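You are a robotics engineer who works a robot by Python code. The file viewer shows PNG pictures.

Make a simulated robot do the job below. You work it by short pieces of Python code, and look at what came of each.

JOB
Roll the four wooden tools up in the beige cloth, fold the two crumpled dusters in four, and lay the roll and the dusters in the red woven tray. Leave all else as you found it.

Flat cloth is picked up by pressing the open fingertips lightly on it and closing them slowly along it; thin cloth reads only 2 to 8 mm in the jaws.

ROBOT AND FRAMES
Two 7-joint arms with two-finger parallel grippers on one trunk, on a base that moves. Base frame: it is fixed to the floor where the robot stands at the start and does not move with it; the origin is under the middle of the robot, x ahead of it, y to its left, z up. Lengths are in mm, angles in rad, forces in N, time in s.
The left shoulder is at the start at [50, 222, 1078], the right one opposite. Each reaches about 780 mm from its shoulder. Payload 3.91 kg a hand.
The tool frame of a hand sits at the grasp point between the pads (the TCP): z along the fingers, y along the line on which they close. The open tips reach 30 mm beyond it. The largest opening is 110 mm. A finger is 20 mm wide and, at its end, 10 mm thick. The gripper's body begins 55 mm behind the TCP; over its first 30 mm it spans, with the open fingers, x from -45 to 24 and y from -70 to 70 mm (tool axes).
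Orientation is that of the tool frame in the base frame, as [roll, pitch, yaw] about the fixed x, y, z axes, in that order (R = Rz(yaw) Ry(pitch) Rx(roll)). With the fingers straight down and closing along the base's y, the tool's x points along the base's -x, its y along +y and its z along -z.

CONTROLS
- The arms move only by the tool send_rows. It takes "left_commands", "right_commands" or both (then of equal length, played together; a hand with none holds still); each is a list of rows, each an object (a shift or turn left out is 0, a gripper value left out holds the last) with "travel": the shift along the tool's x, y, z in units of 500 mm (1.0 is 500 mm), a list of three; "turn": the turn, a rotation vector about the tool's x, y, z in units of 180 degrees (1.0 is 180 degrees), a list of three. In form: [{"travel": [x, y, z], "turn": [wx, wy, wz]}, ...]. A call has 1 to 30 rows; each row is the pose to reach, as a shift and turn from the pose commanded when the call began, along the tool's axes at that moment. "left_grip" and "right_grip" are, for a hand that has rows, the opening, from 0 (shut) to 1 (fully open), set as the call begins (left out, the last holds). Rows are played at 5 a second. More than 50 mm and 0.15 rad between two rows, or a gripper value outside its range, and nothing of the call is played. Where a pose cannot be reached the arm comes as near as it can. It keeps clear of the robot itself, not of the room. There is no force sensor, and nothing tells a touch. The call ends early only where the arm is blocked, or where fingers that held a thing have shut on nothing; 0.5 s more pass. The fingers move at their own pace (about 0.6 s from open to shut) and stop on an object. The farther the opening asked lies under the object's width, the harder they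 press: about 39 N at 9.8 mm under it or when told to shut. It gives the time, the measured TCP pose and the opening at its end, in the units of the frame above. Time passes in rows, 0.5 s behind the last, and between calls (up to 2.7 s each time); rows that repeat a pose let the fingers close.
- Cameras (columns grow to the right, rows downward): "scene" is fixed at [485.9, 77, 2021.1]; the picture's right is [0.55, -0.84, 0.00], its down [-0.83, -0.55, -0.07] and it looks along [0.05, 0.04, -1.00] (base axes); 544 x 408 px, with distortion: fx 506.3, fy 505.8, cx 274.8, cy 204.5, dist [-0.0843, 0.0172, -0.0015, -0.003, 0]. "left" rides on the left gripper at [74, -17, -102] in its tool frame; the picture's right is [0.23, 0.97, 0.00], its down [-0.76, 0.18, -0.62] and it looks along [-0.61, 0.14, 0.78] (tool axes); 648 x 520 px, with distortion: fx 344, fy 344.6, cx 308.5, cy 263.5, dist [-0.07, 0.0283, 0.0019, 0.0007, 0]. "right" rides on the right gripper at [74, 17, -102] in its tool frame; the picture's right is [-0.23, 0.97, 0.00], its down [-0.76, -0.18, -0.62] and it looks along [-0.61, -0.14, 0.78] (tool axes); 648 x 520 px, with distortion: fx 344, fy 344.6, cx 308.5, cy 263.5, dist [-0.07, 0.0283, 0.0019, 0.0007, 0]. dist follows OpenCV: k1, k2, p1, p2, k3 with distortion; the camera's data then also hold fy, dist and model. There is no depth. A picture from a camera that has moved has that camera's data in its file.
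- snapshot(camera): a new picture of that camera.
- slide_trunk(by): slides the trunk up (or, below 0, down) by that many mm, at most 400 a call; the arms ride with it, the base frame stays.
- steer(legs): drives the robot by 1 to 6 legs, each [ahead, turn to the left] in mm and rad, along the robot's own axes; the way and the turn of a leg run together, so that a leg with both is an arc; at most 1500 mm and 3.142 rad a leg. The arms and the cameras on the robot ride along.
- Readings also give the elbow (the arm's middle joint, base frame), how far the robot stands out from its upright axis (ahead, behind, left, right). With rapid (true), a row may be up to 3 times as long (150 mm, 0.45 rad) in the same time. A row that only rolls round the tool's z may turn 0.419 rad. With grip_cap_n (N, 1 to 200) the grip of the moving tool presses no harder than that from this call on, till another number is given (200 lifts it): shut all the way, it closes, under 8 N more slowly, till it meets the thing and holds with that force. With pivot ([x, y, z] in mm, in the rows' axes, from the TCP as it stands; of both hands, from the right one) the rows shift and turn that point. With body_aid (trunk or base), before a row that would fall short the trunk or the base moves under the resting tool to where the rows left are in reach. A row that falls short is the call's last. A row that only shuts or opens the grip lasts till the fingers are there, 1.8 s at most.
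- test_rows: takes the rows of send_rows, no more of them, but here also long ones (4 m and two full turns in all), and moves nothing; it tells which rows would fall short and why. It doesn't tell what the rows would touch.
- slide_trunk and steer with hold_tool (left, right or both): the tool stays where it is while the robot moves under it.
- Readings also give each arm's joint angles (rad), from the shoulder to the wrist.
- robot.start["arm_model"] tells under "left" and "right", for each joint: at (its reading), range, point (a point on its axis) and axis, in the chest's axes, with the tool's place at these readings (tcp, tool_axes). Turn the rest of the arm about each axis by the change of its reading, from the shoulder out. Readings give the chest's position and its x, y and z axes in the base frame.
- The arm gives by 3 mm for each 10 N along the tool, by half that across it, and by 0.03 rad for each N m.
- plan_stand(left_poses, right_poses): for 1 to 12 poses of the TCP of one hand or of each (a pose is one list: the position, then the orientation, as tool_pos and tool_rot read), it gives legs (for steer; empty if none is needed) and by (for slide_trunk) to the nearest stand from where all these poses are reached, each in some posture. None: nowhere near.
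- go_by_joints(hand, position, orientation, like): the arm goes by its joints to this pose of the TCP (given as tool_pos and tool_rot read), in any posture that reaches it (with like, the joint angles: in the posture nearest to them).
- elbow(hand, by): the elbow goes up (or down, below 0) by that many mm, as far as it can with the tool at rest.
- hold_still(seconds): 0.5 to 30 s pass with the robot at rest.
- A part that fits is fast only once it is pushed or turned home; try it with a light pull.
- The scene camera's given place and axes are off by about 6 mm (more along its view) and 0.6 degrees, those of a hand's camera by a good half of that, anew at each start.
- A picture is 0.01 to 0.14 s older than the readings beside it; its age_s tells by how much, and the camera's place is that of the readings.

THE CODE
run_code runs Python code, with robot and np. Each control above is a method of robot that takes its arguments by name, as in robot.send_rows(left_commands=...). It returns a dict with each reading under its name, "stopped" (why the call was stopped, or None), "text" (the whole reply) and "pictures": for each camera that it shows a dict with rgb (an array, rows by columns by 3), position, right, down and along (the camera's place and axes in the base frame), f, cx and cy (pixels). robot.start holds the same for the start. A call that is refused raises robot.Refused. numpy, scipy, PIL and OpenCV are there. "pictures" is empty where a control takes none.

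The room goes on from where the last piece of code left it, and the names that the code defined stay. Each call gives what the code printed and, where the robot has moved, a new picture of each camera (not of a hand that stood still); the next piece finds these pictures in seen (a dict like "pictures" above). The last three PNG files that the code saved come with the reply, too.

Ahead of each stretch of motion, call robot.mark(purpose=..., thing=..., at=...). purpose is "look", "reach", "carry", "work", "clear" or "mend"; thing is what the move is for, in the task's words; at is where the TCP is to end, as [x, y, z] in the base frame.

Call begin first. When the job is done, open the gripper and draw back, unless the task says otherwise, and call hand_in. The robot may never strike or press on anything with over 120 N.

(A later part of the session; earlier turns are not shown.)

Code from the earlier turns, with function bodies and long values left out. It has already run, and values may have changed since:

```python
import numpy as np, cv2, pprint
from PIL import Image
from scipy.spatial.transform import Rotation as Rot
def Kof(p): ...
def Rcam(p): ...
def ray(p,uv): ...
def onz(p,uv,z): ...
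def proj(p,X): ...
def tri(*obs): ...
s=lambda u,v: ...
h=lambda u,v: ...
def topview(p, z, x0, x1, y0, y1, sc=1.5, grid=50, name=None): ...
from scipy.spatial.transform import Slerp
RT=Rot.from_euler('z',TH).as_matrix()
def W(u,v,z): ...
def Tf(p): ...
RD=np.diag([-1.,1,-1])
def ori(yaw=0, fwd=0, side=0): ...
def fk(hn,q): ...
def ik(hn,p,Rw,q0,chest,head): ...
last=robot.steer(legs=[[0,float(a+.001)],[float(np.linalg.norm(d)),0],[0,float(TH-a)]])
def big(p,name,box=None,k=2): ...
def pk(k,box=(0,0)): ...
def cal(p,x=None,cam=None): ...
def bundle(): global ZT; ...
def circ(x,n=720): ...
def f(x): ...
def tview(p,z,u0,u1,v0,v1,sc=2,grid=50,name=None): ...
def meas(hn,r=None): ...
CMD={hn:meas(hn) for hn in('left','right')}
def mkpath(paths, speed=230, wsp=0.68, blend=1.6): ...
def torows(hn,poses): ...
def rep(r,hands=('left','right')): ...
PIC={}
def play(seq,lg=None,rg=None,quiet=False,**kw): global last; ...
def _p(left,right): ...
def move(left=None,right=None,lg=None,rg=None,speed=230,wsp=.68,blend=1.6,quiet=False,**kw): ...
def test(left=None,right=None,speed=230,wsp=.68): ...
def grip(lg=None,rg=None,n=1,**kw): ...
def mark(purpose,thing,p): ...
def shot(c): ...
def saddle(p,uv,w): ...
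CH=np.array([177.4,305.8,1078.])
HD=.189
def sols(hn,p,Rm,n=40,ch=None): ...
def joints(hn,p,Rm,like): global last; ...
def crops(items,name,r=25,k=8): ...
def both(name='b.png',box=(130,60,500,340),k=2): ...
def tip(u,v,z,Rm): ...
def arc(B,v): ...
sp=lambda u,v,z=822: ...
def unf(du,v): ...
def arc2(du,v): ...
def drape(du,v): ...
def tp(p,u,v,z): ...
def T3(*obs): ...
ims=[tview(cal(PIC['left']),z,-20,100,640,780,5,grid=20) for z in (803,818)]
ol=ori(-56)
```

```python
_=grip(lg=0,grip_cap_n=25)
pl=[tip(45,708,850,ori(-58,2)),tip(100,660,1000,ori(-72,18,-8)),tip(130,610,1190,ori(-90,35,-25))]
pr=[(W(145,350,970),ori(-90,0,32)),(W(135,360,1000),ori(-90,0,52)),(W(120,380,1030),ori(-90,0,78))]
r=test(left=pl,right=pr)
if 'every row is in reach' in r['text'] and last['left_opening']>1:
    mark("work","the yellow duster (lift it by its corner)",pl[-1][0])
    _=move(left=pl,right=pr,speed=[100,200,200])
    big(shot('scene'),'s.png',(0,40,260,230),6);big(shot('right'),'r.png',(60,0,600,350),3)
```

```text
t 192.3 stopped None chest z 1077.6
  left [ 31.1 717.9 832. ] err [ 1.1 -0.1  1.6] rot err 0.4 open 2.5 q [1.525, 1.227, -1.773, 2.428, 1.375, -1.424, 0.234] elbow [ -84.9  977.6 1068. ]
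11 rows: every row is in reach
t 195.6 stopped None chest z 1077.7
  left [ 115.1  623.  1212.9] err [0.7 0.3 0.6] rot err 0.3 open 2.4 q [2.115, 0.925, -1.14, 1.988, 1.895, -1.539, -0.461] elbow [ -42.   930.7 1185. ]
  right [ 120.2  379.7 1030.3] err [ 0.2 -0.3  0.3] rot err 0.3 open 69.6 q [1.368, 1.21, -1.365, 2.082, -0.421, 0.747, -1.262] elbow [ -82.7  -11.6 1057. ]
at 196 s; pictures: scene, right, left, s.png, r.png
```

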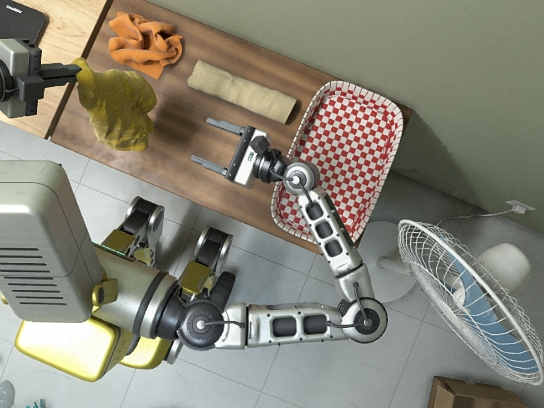

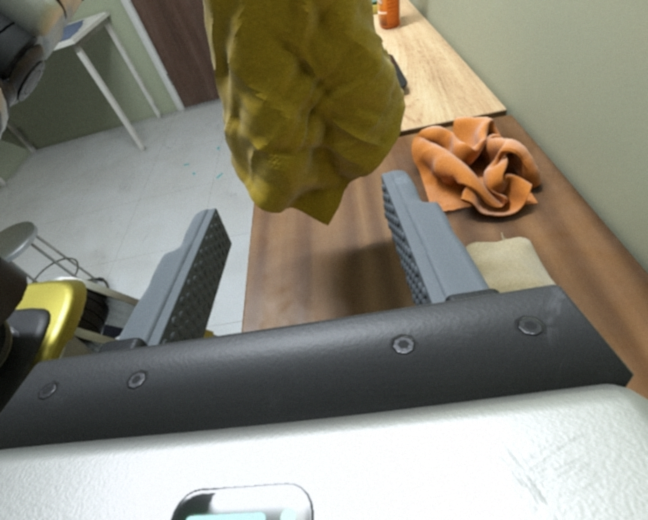

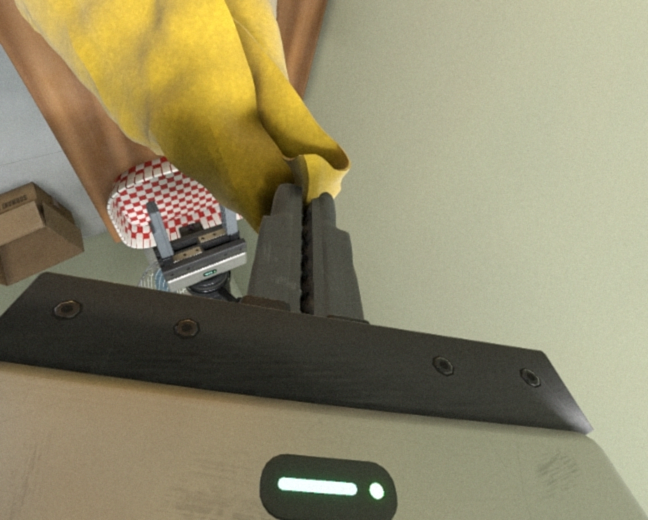

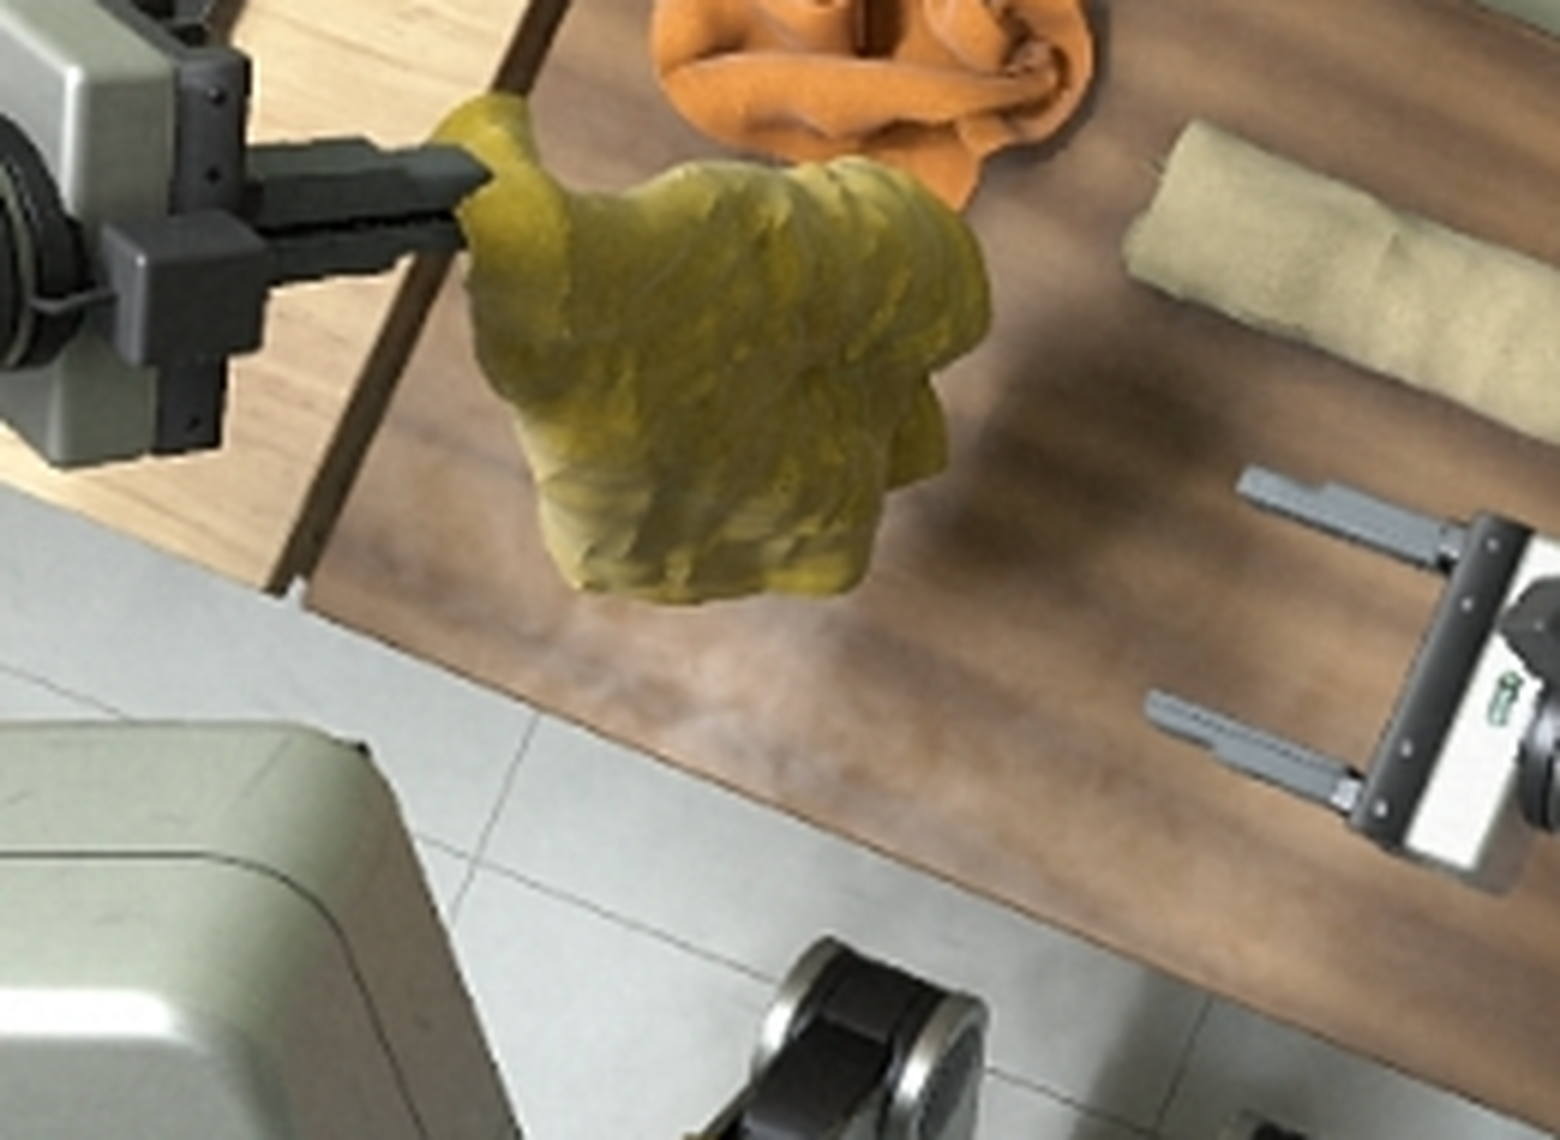

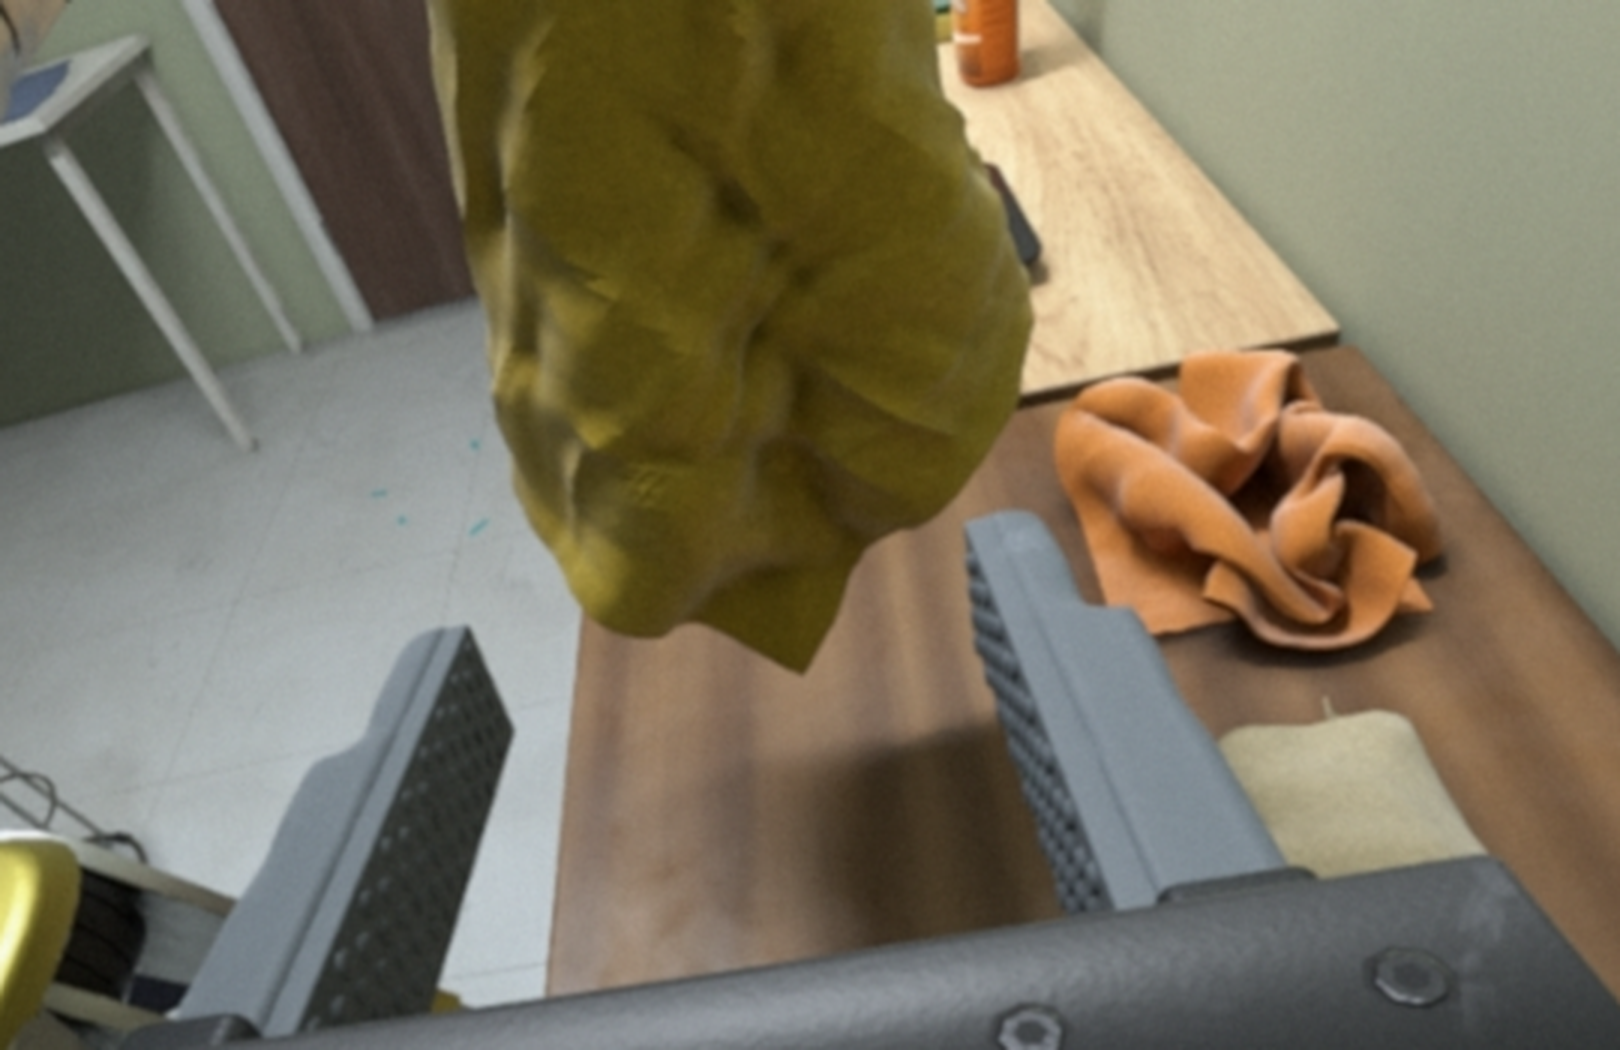

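```python
Sx,Rx,Lx=cal(PIC['scene']),cal(PIC['right']),cal(shot('left'))
r3=pk(3,(60,0));s6=pk(6,(0,40))
B=T3((Sx,s6(945,470)),(Rx,r3(803,675)))
big(PIC['left'],'l.png',(0,0,420,300),3)
ch=np.array(last['chest position']);q=np.array(last['left_joint angles'])
for yw in (-45,0,30,60,-135,-180,-220,-260):
  q2=q
  for y in np.linspace(-90,yw,5):
    P,Rm=tip(130,610,1190,ori(y,35,-25));q2,e,el=ik('left',P,Rm,q2,ch,HD)
  print(yw,round(e,1),q2.round(2).tolist(),'cam',Tf(P+Rm@np.array([74,-17,-102])))
```

```text
[129.6 539.  892. ] [13.0, 13.0]
-45 0.0 [2.17, 0.94, -1.21, 1.99, 1.92, -1.51, 0.32] cam [  18.4  702.3 1237.1]
0 0.0 [2.23, 0.95, -1.28, 1.99, 1.94, -1.47, 1.09] cam [  -3.4  650.4 1251.4]
30 0.0 [2.27, 0.95, -1.33, 1.99, 1.96, -1.45, 1.61] cam [   3.3  618.9 1274. ]
60 0.0 [2.31, 0.96, -1.38, 1.99, 1.97, -1.43, 2.12] cam [  25.5  600.  1300.3]
-135 0.0 [2.07, 0.91, -1.08, 1.99, 1.87, -1.58, -1.23] cam [ 110.   724.1 1288.8]
-180 0.0 [2.02, 0.89, -1.02, 1.99, 1.85, -1.61, -2.0] cam [ 126.1  681.2 1324.6]
-220 0.0 [1.98, 0.88, -0.97, 1.99, 1.83, -1.64, -2.69] cam [ 108.4  634.5 1338.7]
-260 54.8 [1.75, 0.61, -0.59, 2.11, 1.65, -1.98, -2.97] cam [  68.7  602.4 1329.2]
at 199 s; pictures: l.png
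```

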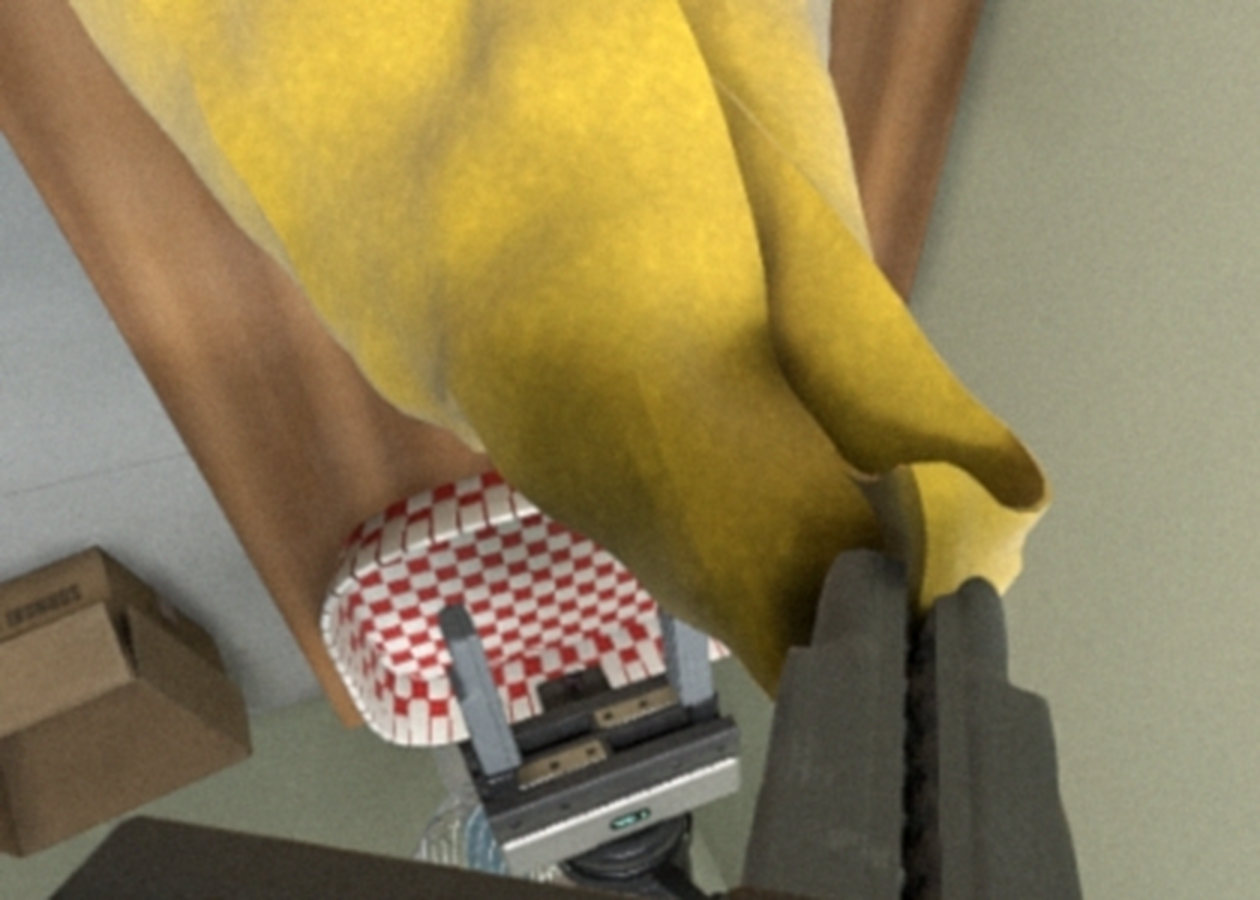

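```python
pl=[tip(140,590,1215,ori(-10,35,-25))]
r=test(left=pl)
if 'every row is in reach' in r['text']:
    mark("work","the yellow duster (turn its next corner to the right hand)",pl[-1][0])
    _=move(left=pl,wsp=.6,blend=2.5)
```

```text
12 rows: every row is in reach
t 202.3 stopped None chest z 1077.0
  left [ 124.5  603.  1237.3] err [0.1 0.4 0. ] rot err 0.2 open 2.4 q [2.241, 0.838, -1.257, 1.873, 1.93, -1.51, 0.92] elbow [ -40.3  913.  1214. ]
at 202 s; pictures: scene, left
```

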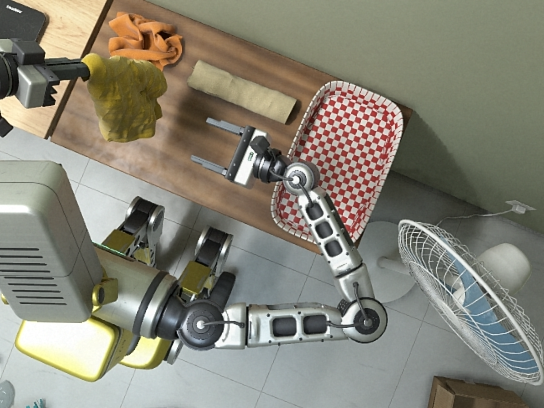

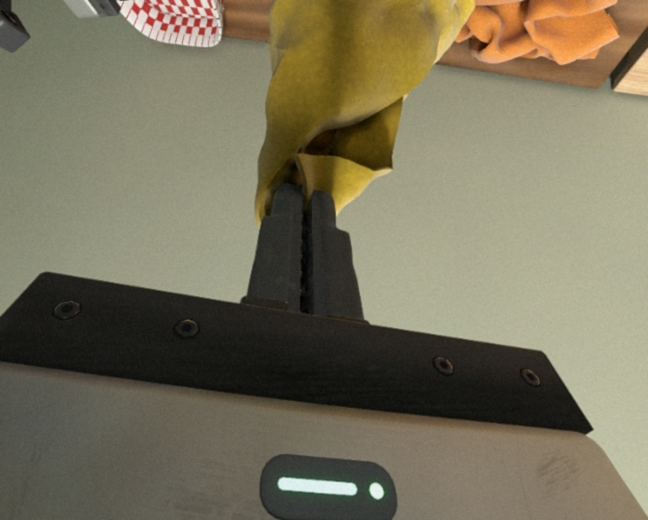

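```python
big(shot('scene'),'s.png',(20,40,240,200),7);big(shot('right'),'r.png',(130,0,500,300),4)
```

```text
at 203 s; pictures: s.png, r.png
```

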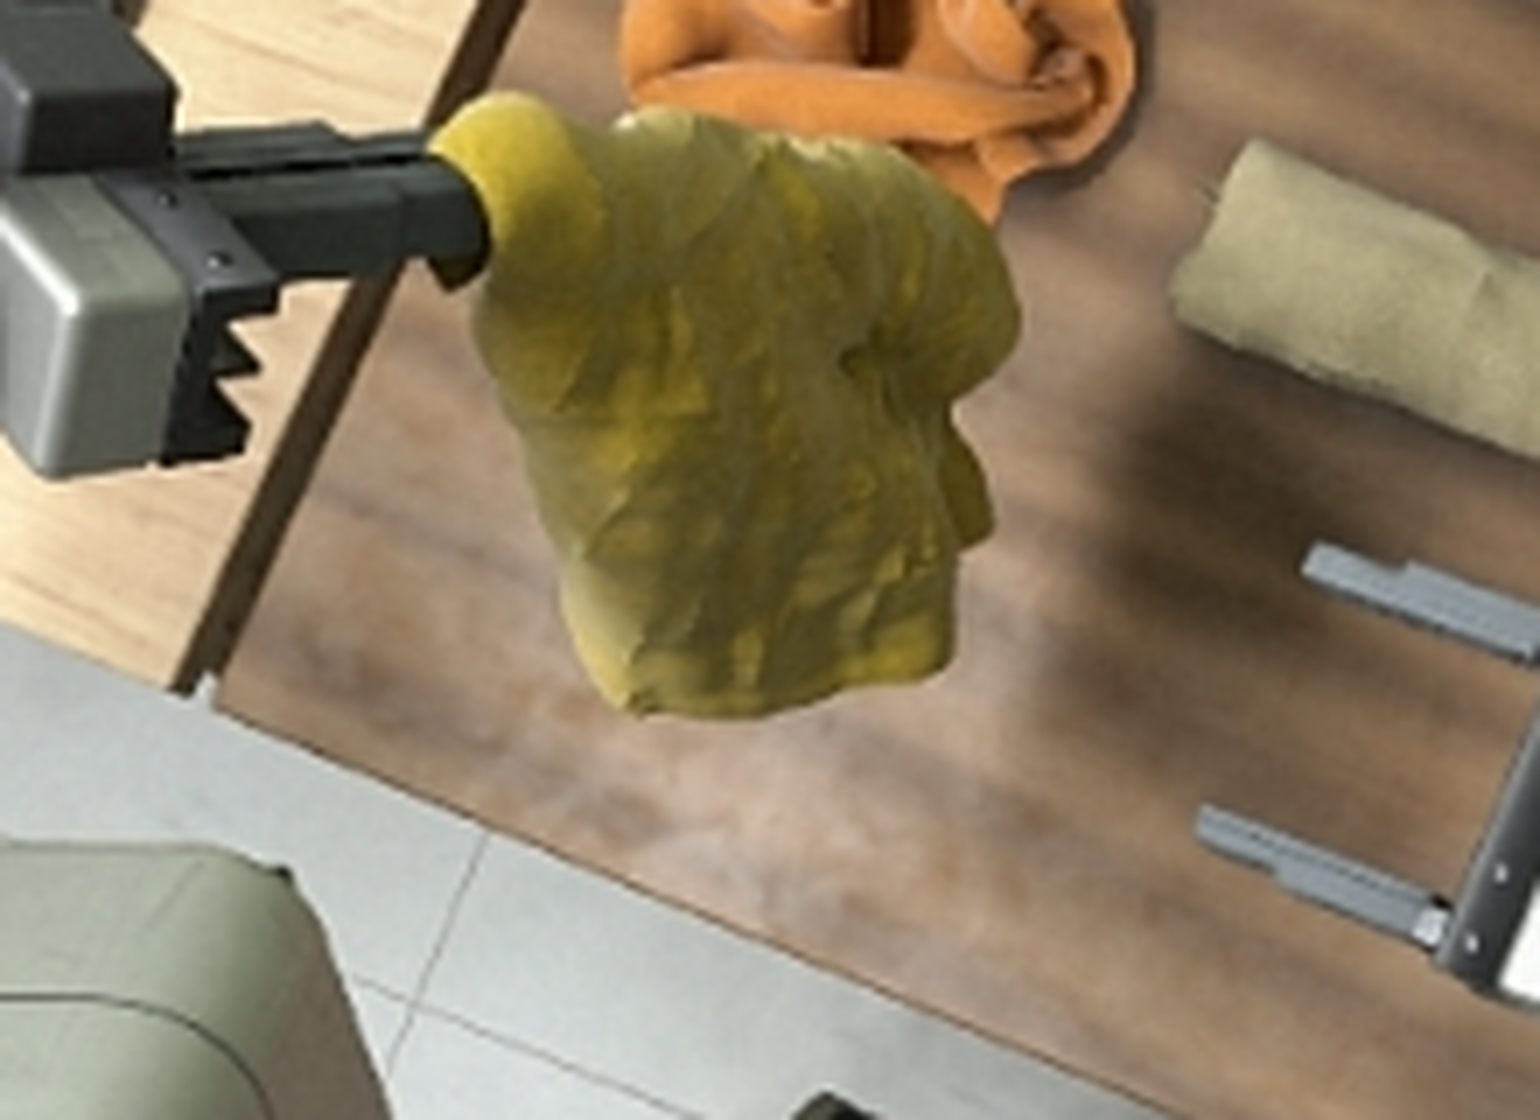

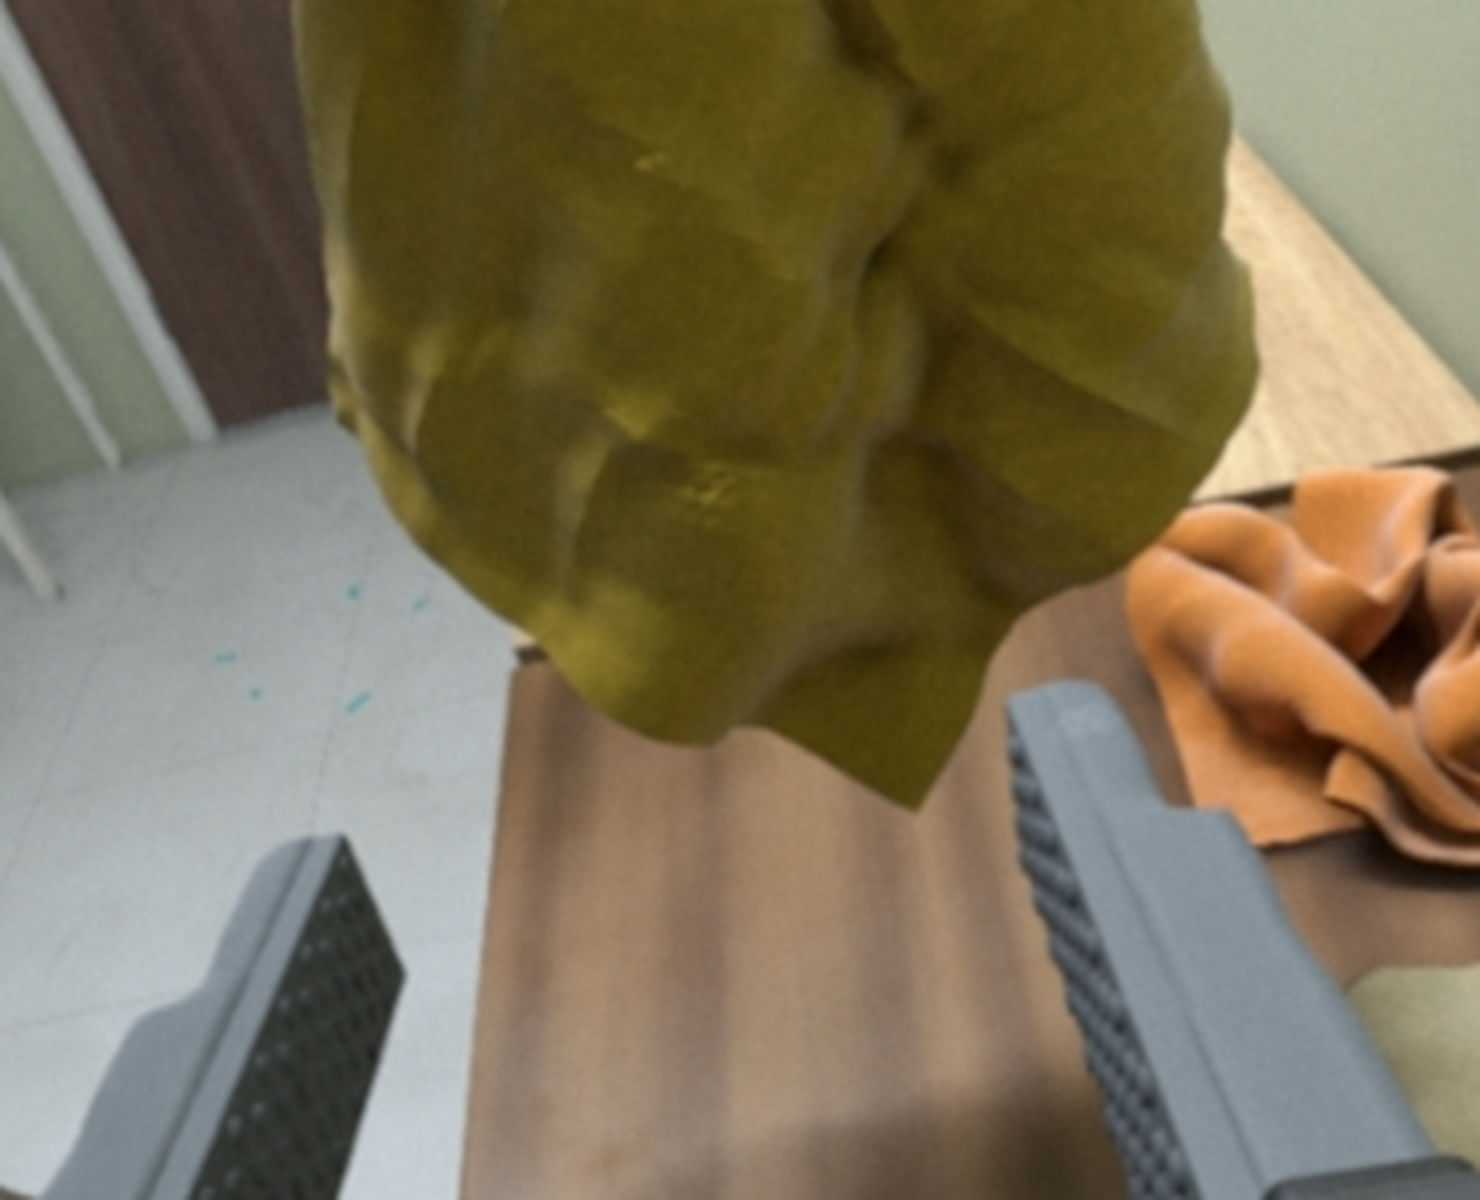

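```python
def rz(d): return Rot.from_euler('z',d,degrees=True).as_matrix()
def oaz(az,tilt,yaw):
    # fingers lean toward azimuth az (deg, table frame) by tilt; yaw as in ori() for upright fingers
    ax=rz(az)@np.array([0,-1.,0]);return RT@Rot.from_rotvec(ax*np.radians(tilt)).as_matrix()@rz(yaw)@RD
q=np.array(last['left_joint angles'])
def chain(hn,poses,q,ch,n=4):
    p0,R0=CMD[hn]
    for P,Rm in poses:
        sl=Slerp([0,1],Rot.from_matrix([R0,Rm]));worst=0
        for t in np.linspace(0,1,n+1)[1:]:
            q,e,el=ik(hn,p0+(P-p0)*t,sl(t).as_matrix(),q,ch,HD);worst=max(worst,e)
        p0,R0=P,Rm
    return round(worst,1),q.round(2).tolist(),Tf(el),Tf(P-190*Rm[:,2])
for dz in (0,155):
  for pos,az,tl,yw in [((150,620,1180),10,35,-40),((150,620,1180),30,30,-20),((150,620,1180),50,30,0),((150,620,1180),70,25,0),((150,620,1180),0,5,-20),((150,620,1180),90,20,0)]:
    print(dz,az,tl,yw,chain('left',[tip(*pos,oaz(az,tl,yw))],q,np.array(last['chest position'])+[0,0,dz]))
```

```text
0 10 35 -40 (np.float64(0.0), [2.35, 0.62, -1.43, 1.87, 1.75, -1.85, 0.54], array([ -24.8,  862.5, 1255.7]), array([  25.7,  598.1, 1360.2]))
0 30 30 -20 (np.float64(0.0), [2.38, 0.49, -1.52, 1.71, 1.82, -1.98, 0.82], array([ -16.7,  827.6, 1274. ]), array([  54.7,  565. , 1370.5]))
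0 50 30 0 (np.float64(0.0), [2.51, 0.37, -1.75, 1.58, 1.95, -1.98, 1.06], array([ -32.2,  793.7, 1304. ]), array([  79.3,  535.7, 1370.5]))
0 70 25 0 (np.float64(0.0), [2.58, 0.27, -1.95, 1.4, 2.14, -1.98, 0.91], array([ -41.4,  765.7, 1319.5]), array([ 118.2,  532.6, 1379.4]))
0 0 5 -20 (np.float64(0.0), [2.33, 0.51, -1.56, 1.41, 2.13, -1.98, 0.67], array([  -9. ,  832.7, 1262.9]), array([ 130.8,  620. , 1399.2]))
0 90 20 0 (np.float64(0.0), [2.61, 0.2, -2.11, 1.26, 2.33, -1.98, 0.77], array([ -45.8,  748.2, 1326.1]), array([ 150. ,  544.8, 1386.7]))
155 10 35 -40 (np.float64(0.0), [2.11, 0.72, -1.6, 2.27, 1.48, -1.65, 0.82], array([   0.1,  885.6, 1352.6]), array([  25.7,  598.1, 1360.2]))
155 30 30 -20 (np.float64(0.0), [2.13, 0.58, -1.64, 2.11, 1.62, -1.77, 1.11], array([  17.2,  851.3, 1368.2]), array([  54.7,  565. , 1370.5]))
155 50 30 0 (np.float64(0.0), [2.14, 0.47, -1.69, 1.97, 1.7, -1.87, 1.41], array([  29.4,  820.1, 1377.6]), array([  79.3,  535.7, 1370.5]))
155 70 25 0 (np.float64(0.0), [2.11, 0.43, -1.7, 1.81, 1.82, -1.92, 1.3], array([  36.7,  809.6, 1373.7]), array([ 118.2,  532.6, 1379.4]))
155 0 5 -20 (np.float64(0.0), [2.02, 0.69, -1.55, 1.85, 1.91, -1.73, 0.85], array([  15. ,  877.3, 1337.9]), array([ 130.8,  620. , 1399.2]))
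155 90 20 0 (np.float64(0.0), [2.08, 0.43, -1.69, 1.69, 1.92, -1.94, 1.22], array([  40.7,  811.2, 1365.3]), array([ 150. ,  544.8, 1386.7]))
at 203 s; pictures: none, as the robot has not moved
```

```python
s=shot('scene'); r=shot('right'); l=shot('left')
big(PIC['right'],'r.png',(0,0,648,520),2)
big(PIC['scene'],'s.png',(0,0,544,408),2)
big(PIC['left'],'l.png',(0,0,648,520),2)
```

```text
at 203 s; pictures: r.png, s.png, l.png
```

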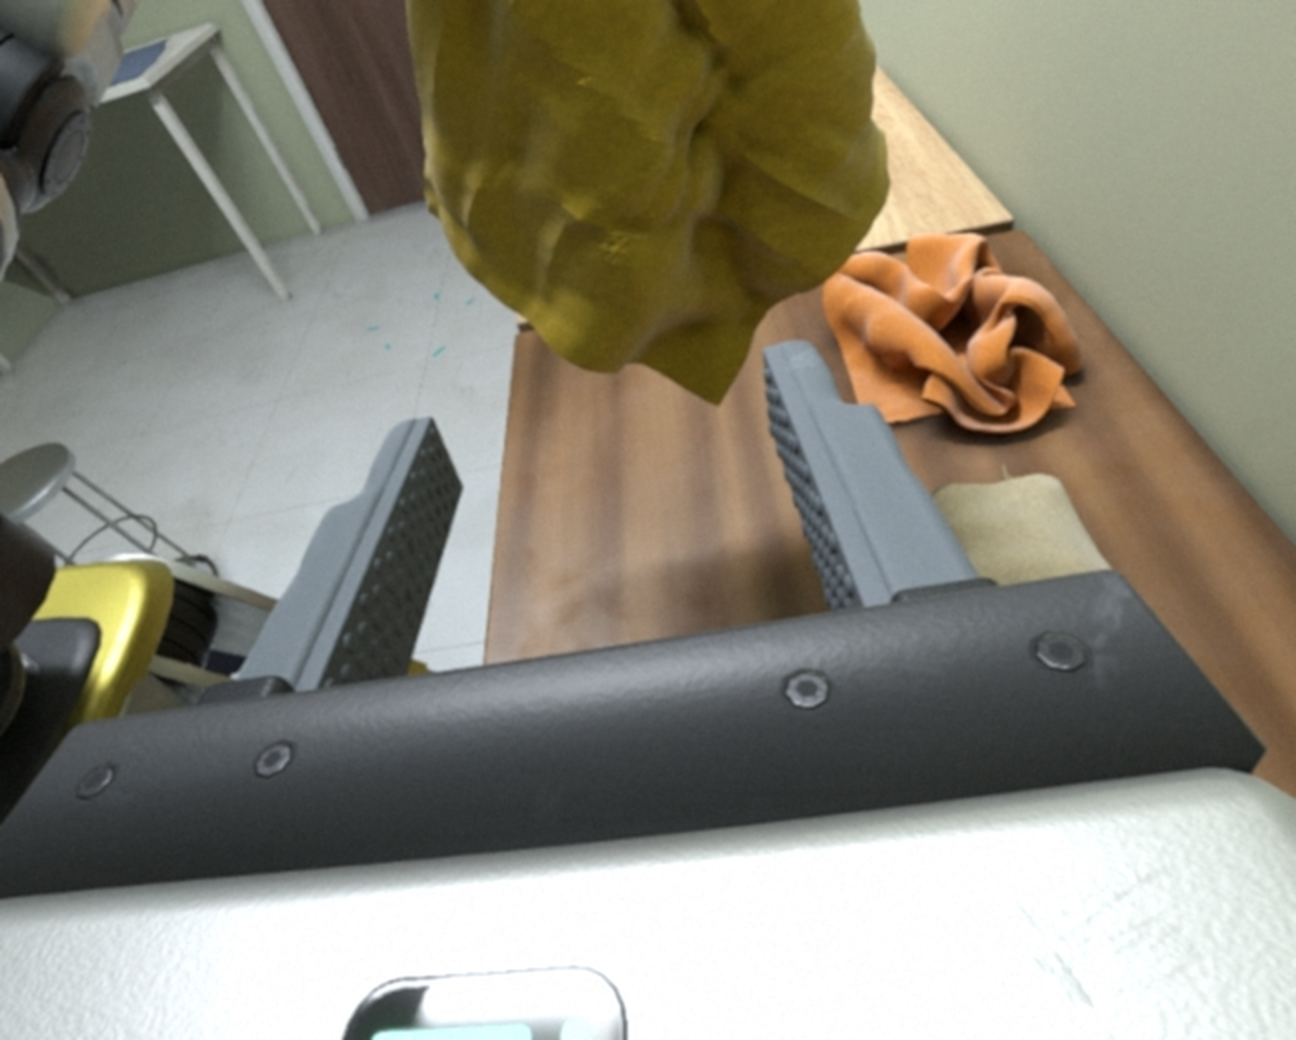

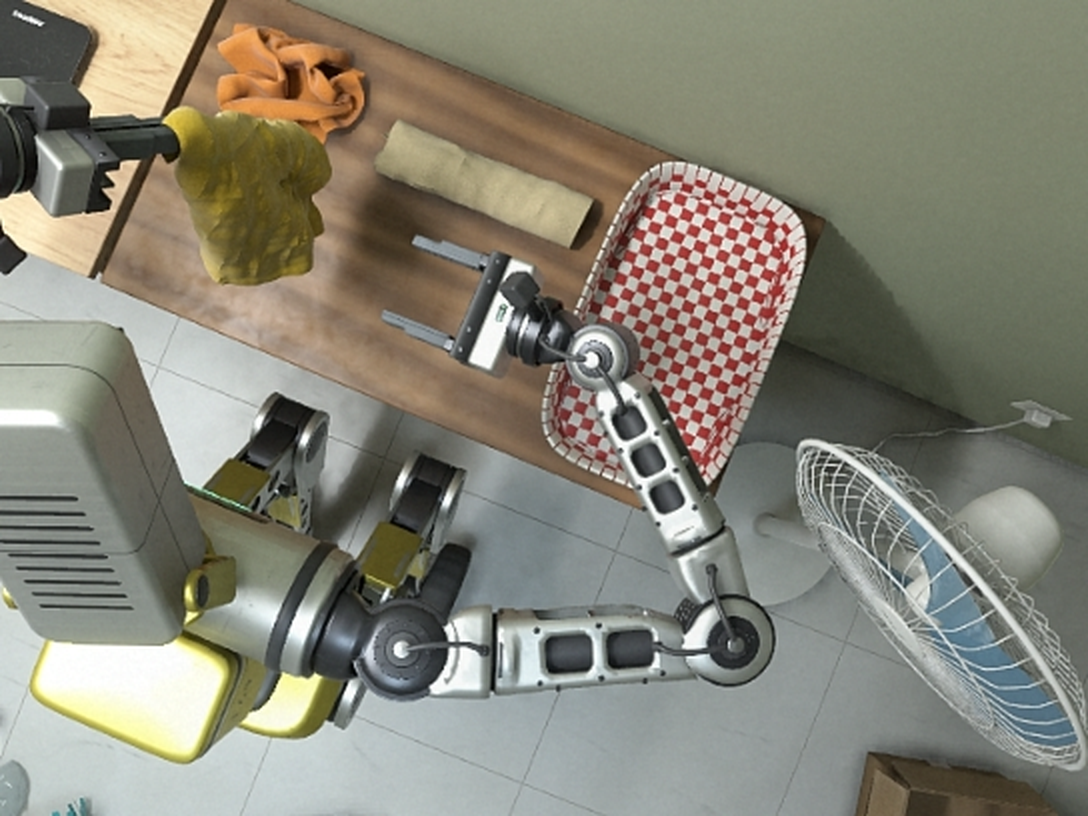

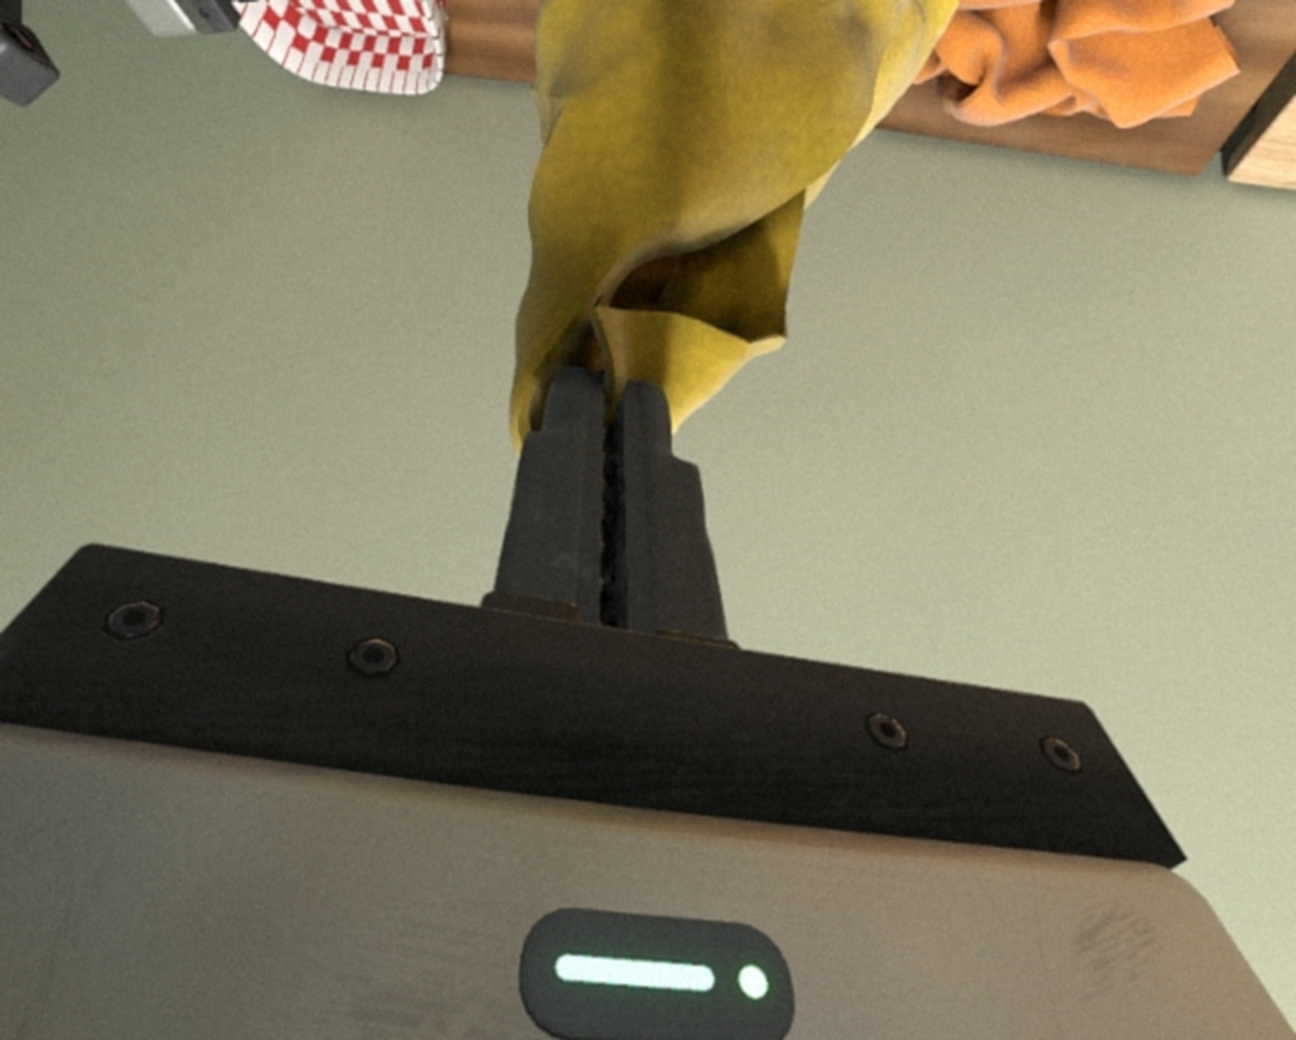

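```python
print(CH,HD)
print({k:v for k,v in last.items() if k not in('pictures','text')})
big(PIC['left'],'l.png',(220,60,460,260),5)
```

```text
[ 177.4  305.8 1078. ] 0.189
{'stopped': None, 't': 202.3, 'left_tool_pos': [526.4, 495.7, 1237.3], 'left_tool_rot': [-2.824, 0.675, 3.128], 'left_opening': 2.4, 'left_joint angles': [2.241, 0.838, -1.257, 1.873, 1.93, -1.51, 0.92], 'left_elbow': [306.0, 769.0, 1214.0], 'right_tool_pos': [564.3, 275.6, 1030.2], 'right_tool_rot': [-3.135, -1.36, 1.751], 'right_opening': 69.6, 'right_joint angles': [1.37, 1.21, -1.365, 2.082, -0.422, 0.747, -1.258], 'right_elbow': [439.0, -147.0, 1056.0], "left joints allow a turn about the tool's z of": [4.014, -2.094], 'trunk travel left (down, up)': [-320.0, 163.0], 'robot x, y, heading': [176.0, 306.1, 0.189], 'stands out': [430.0, 290.0, 500.0, 560.0], 'chest position': [177.4, 305.7, 1077.0], 'chest axes': [[0.9823, 0.1876, 0.0], [-0.1876, 0.9823, 0.0], [0.0, 0.0, 1.0]]}
at 203 s; pictures: l.png
```

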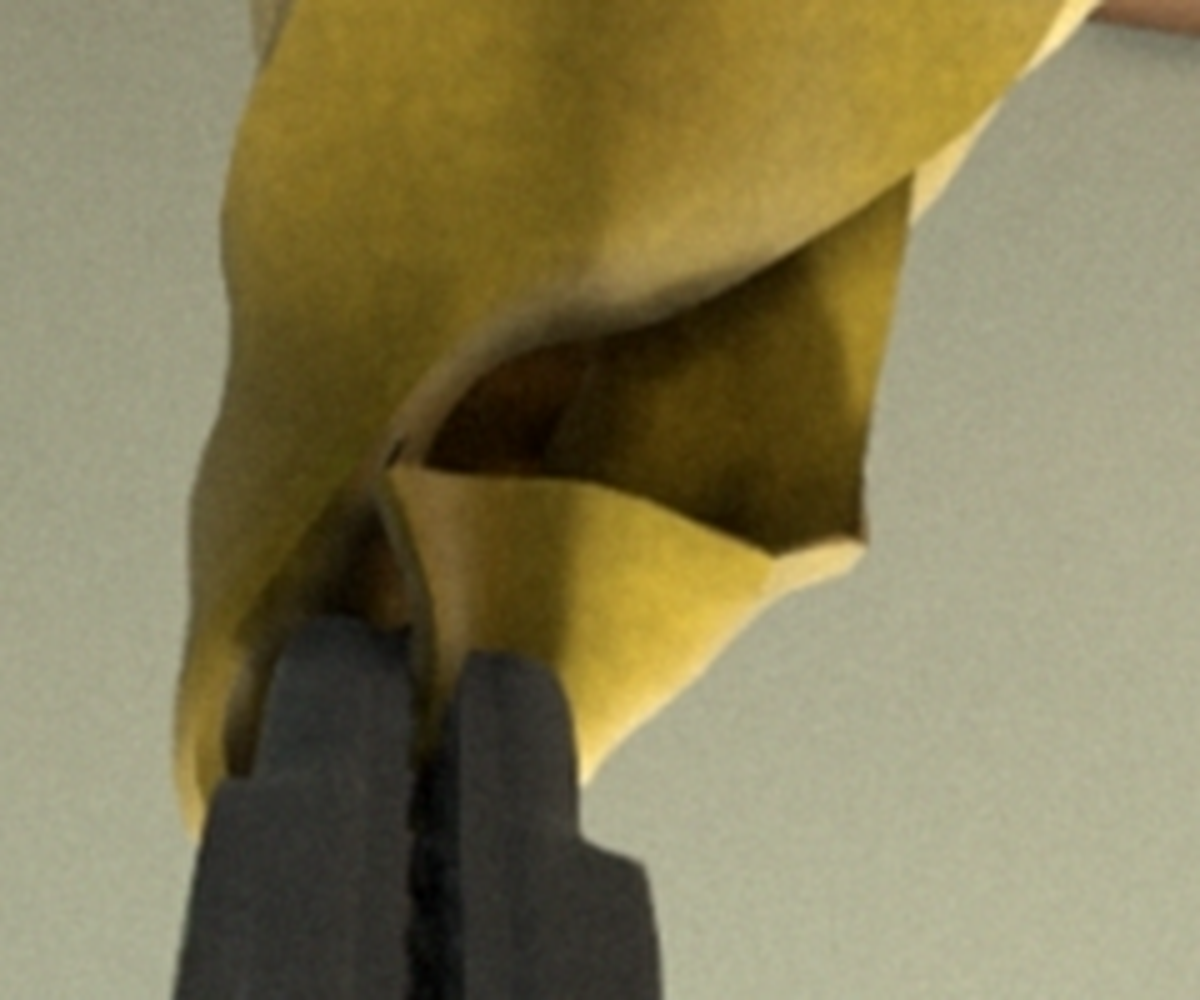

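```python
mark('reach','yellow duster',CMD['left'][0])
last=robot.slide_trunk(by=150,hold_tool='both')
print(last['text'])
for hn in('left','right'): CMD[hn]=meas(hn)
CH=np.array(last['chest position'],float)
rep(last,['left','right'])
for az,tl,yw in[(50,30,0),(70,30,0),(50,30,-40),(70,30,-40),(90,30,-30)]:
    Rm=oaz(az,tl,yw);print(az,tl,yw,chain('left',[tip(170,600,1200,Rm)],np.array(last['left_joint angles']),CH,8))
```

```text
t: 205.9
left_tool_pos: [526.7, 495.5, 1236.4]
left_tool_rot: [-2.824, 0.677, 3.122]
left_opening: 2.4
left_joint angles: [2.014, 1.042, -1.424, 2.3, 1.655, -1.21, 1.051]
left_elbow: [286.0, 804.0, 1302.0]
right_tool_pos: [563.8, 275.8, 1029.2]
right_tool_rot: [-3.133, -1.361, 1.749]
right_opening: 69.6
right_joint angles: [1.007, 1.121, -1.438, 1.93, -0.384, 0.707, -1.73]
right_elbow: [441.0, -134.0, 1151.0]
trunk travel left (down, up): [-470.0, 13.0]
robot x, y, heading: [176.0, 306.1, 0.189]
stands out: [430.0, 290.0, 530.0, 550.0]
chest position: [177.4, 305.8, 1227.2]
chest axes: [[0.9823, 0.1876, 0.0], [-0.1876, 0.9823, 0.0], [0.0, 0.0, 1.0]]
t 205.9 stopped None chest z 1227.2
  left [ 124.8  602.8 1236.4] err [0. 0. 0.] rot err 0.0 open 2.4 q [2.014, 1.042, -1.424, 2.3, 1.655, -1.21, 1.051] elbow [ -53.3  951.2 1302. ]
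  right [ 119.7  380.  1029.2] err [0. 0. 0.] rot err 0.0 open 69.6 q [1.007, 1.121, -1.438, 1.93, -0.384, 0.707, -1.73] elbow [ -78.3    0.8 1151. ]
50 30 0 (np.float64(0.0), [2.18, 0.38, -1.7, 1.81, 1.73, -1.87, 1.33], array([  30.1,  796.1, 1388.1]), array([  99.3,  515.7, 1390.5]))
70 30 0 (np.float64(0.0), [2.16, 0.29, -1.74, 1.65, 1.82, -1.97, 1.24], array([  39.4,  770. , 1386.9]), array([ 132.4,  496.6, 1390.5]))
50 30 -40 (np.float64(0.0), [2.17, 0.38, -1.69, 1.81, 1.72, -1.88, 0.63], array([  32.2,  796.5, 1384.7]), array([  99.3,  515.7, 1390.5]))
70 30 -40 (np.float64(0.0), [2.15, 0.29, -1.73, 1.65, 1.81, -1.98, 0.55], array([  40.8,  770.4, 1384.5]), array([ 132.4,  496.6, 1390.5]))
90 30 -30 (np.float64(0.0), [2.21, 0.2, -1.88, 1.47, 1.98, -1.98, 0.58], array([  36.8,  746.1, 1398.4]), array([ 170. ,  490. , 1390.5]))
at 206 s; pictures: scene
```

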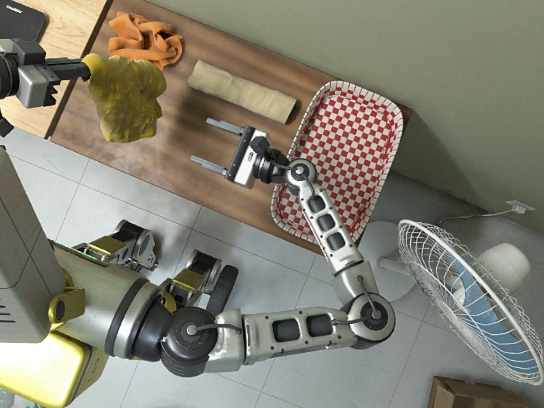

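```python
print(last['t'],Tf(CMD['left'][0]))
Rm=oaz(55,28,-35);P=tip(165,605,1190,Rm)
print(chain('left',[P],np.array(last['left_joint angles']),CH,8))
r=test(left=[P])
if 'every row is in reach' in r['text']:
    mark('work','yellow duster',P[0])
    move(left=[P],wsp=.5)
    shot('scene');shot('right');shot('left')
    big(PIC['right'],'r.png',(0,0,648,520),2)
    big(PIC['scene'],'s.png',(0,0,272,204),4)
    big(PIC['left'],'l.png',(0,0,648,520),2)
```

```text
205.9 [ 124.8  602.8 1236.4]
(np.float64(0.0), [2.15, 0.39, -1.69, 1.81, 1.75, -1.89, 0.71], array([  34.3,  800.1, 1379.2]), array([ 105.8,  520.4, 1384.2]))
9 rows: every row is in reach
t 208.6 stopped None chest z 1227.2
  left [ 156.8  593.8 1217.7] err [-0.2  0.3  1.2] rot err 0.3 open 2.4 q [2.271, 0.372, -1.831, 1.81, 1.831, -1.777, 0.691] elbow [  17.3  794.  1406. ]
at 209 s; pictures: scene, left, r.png, s.png, l.png
```

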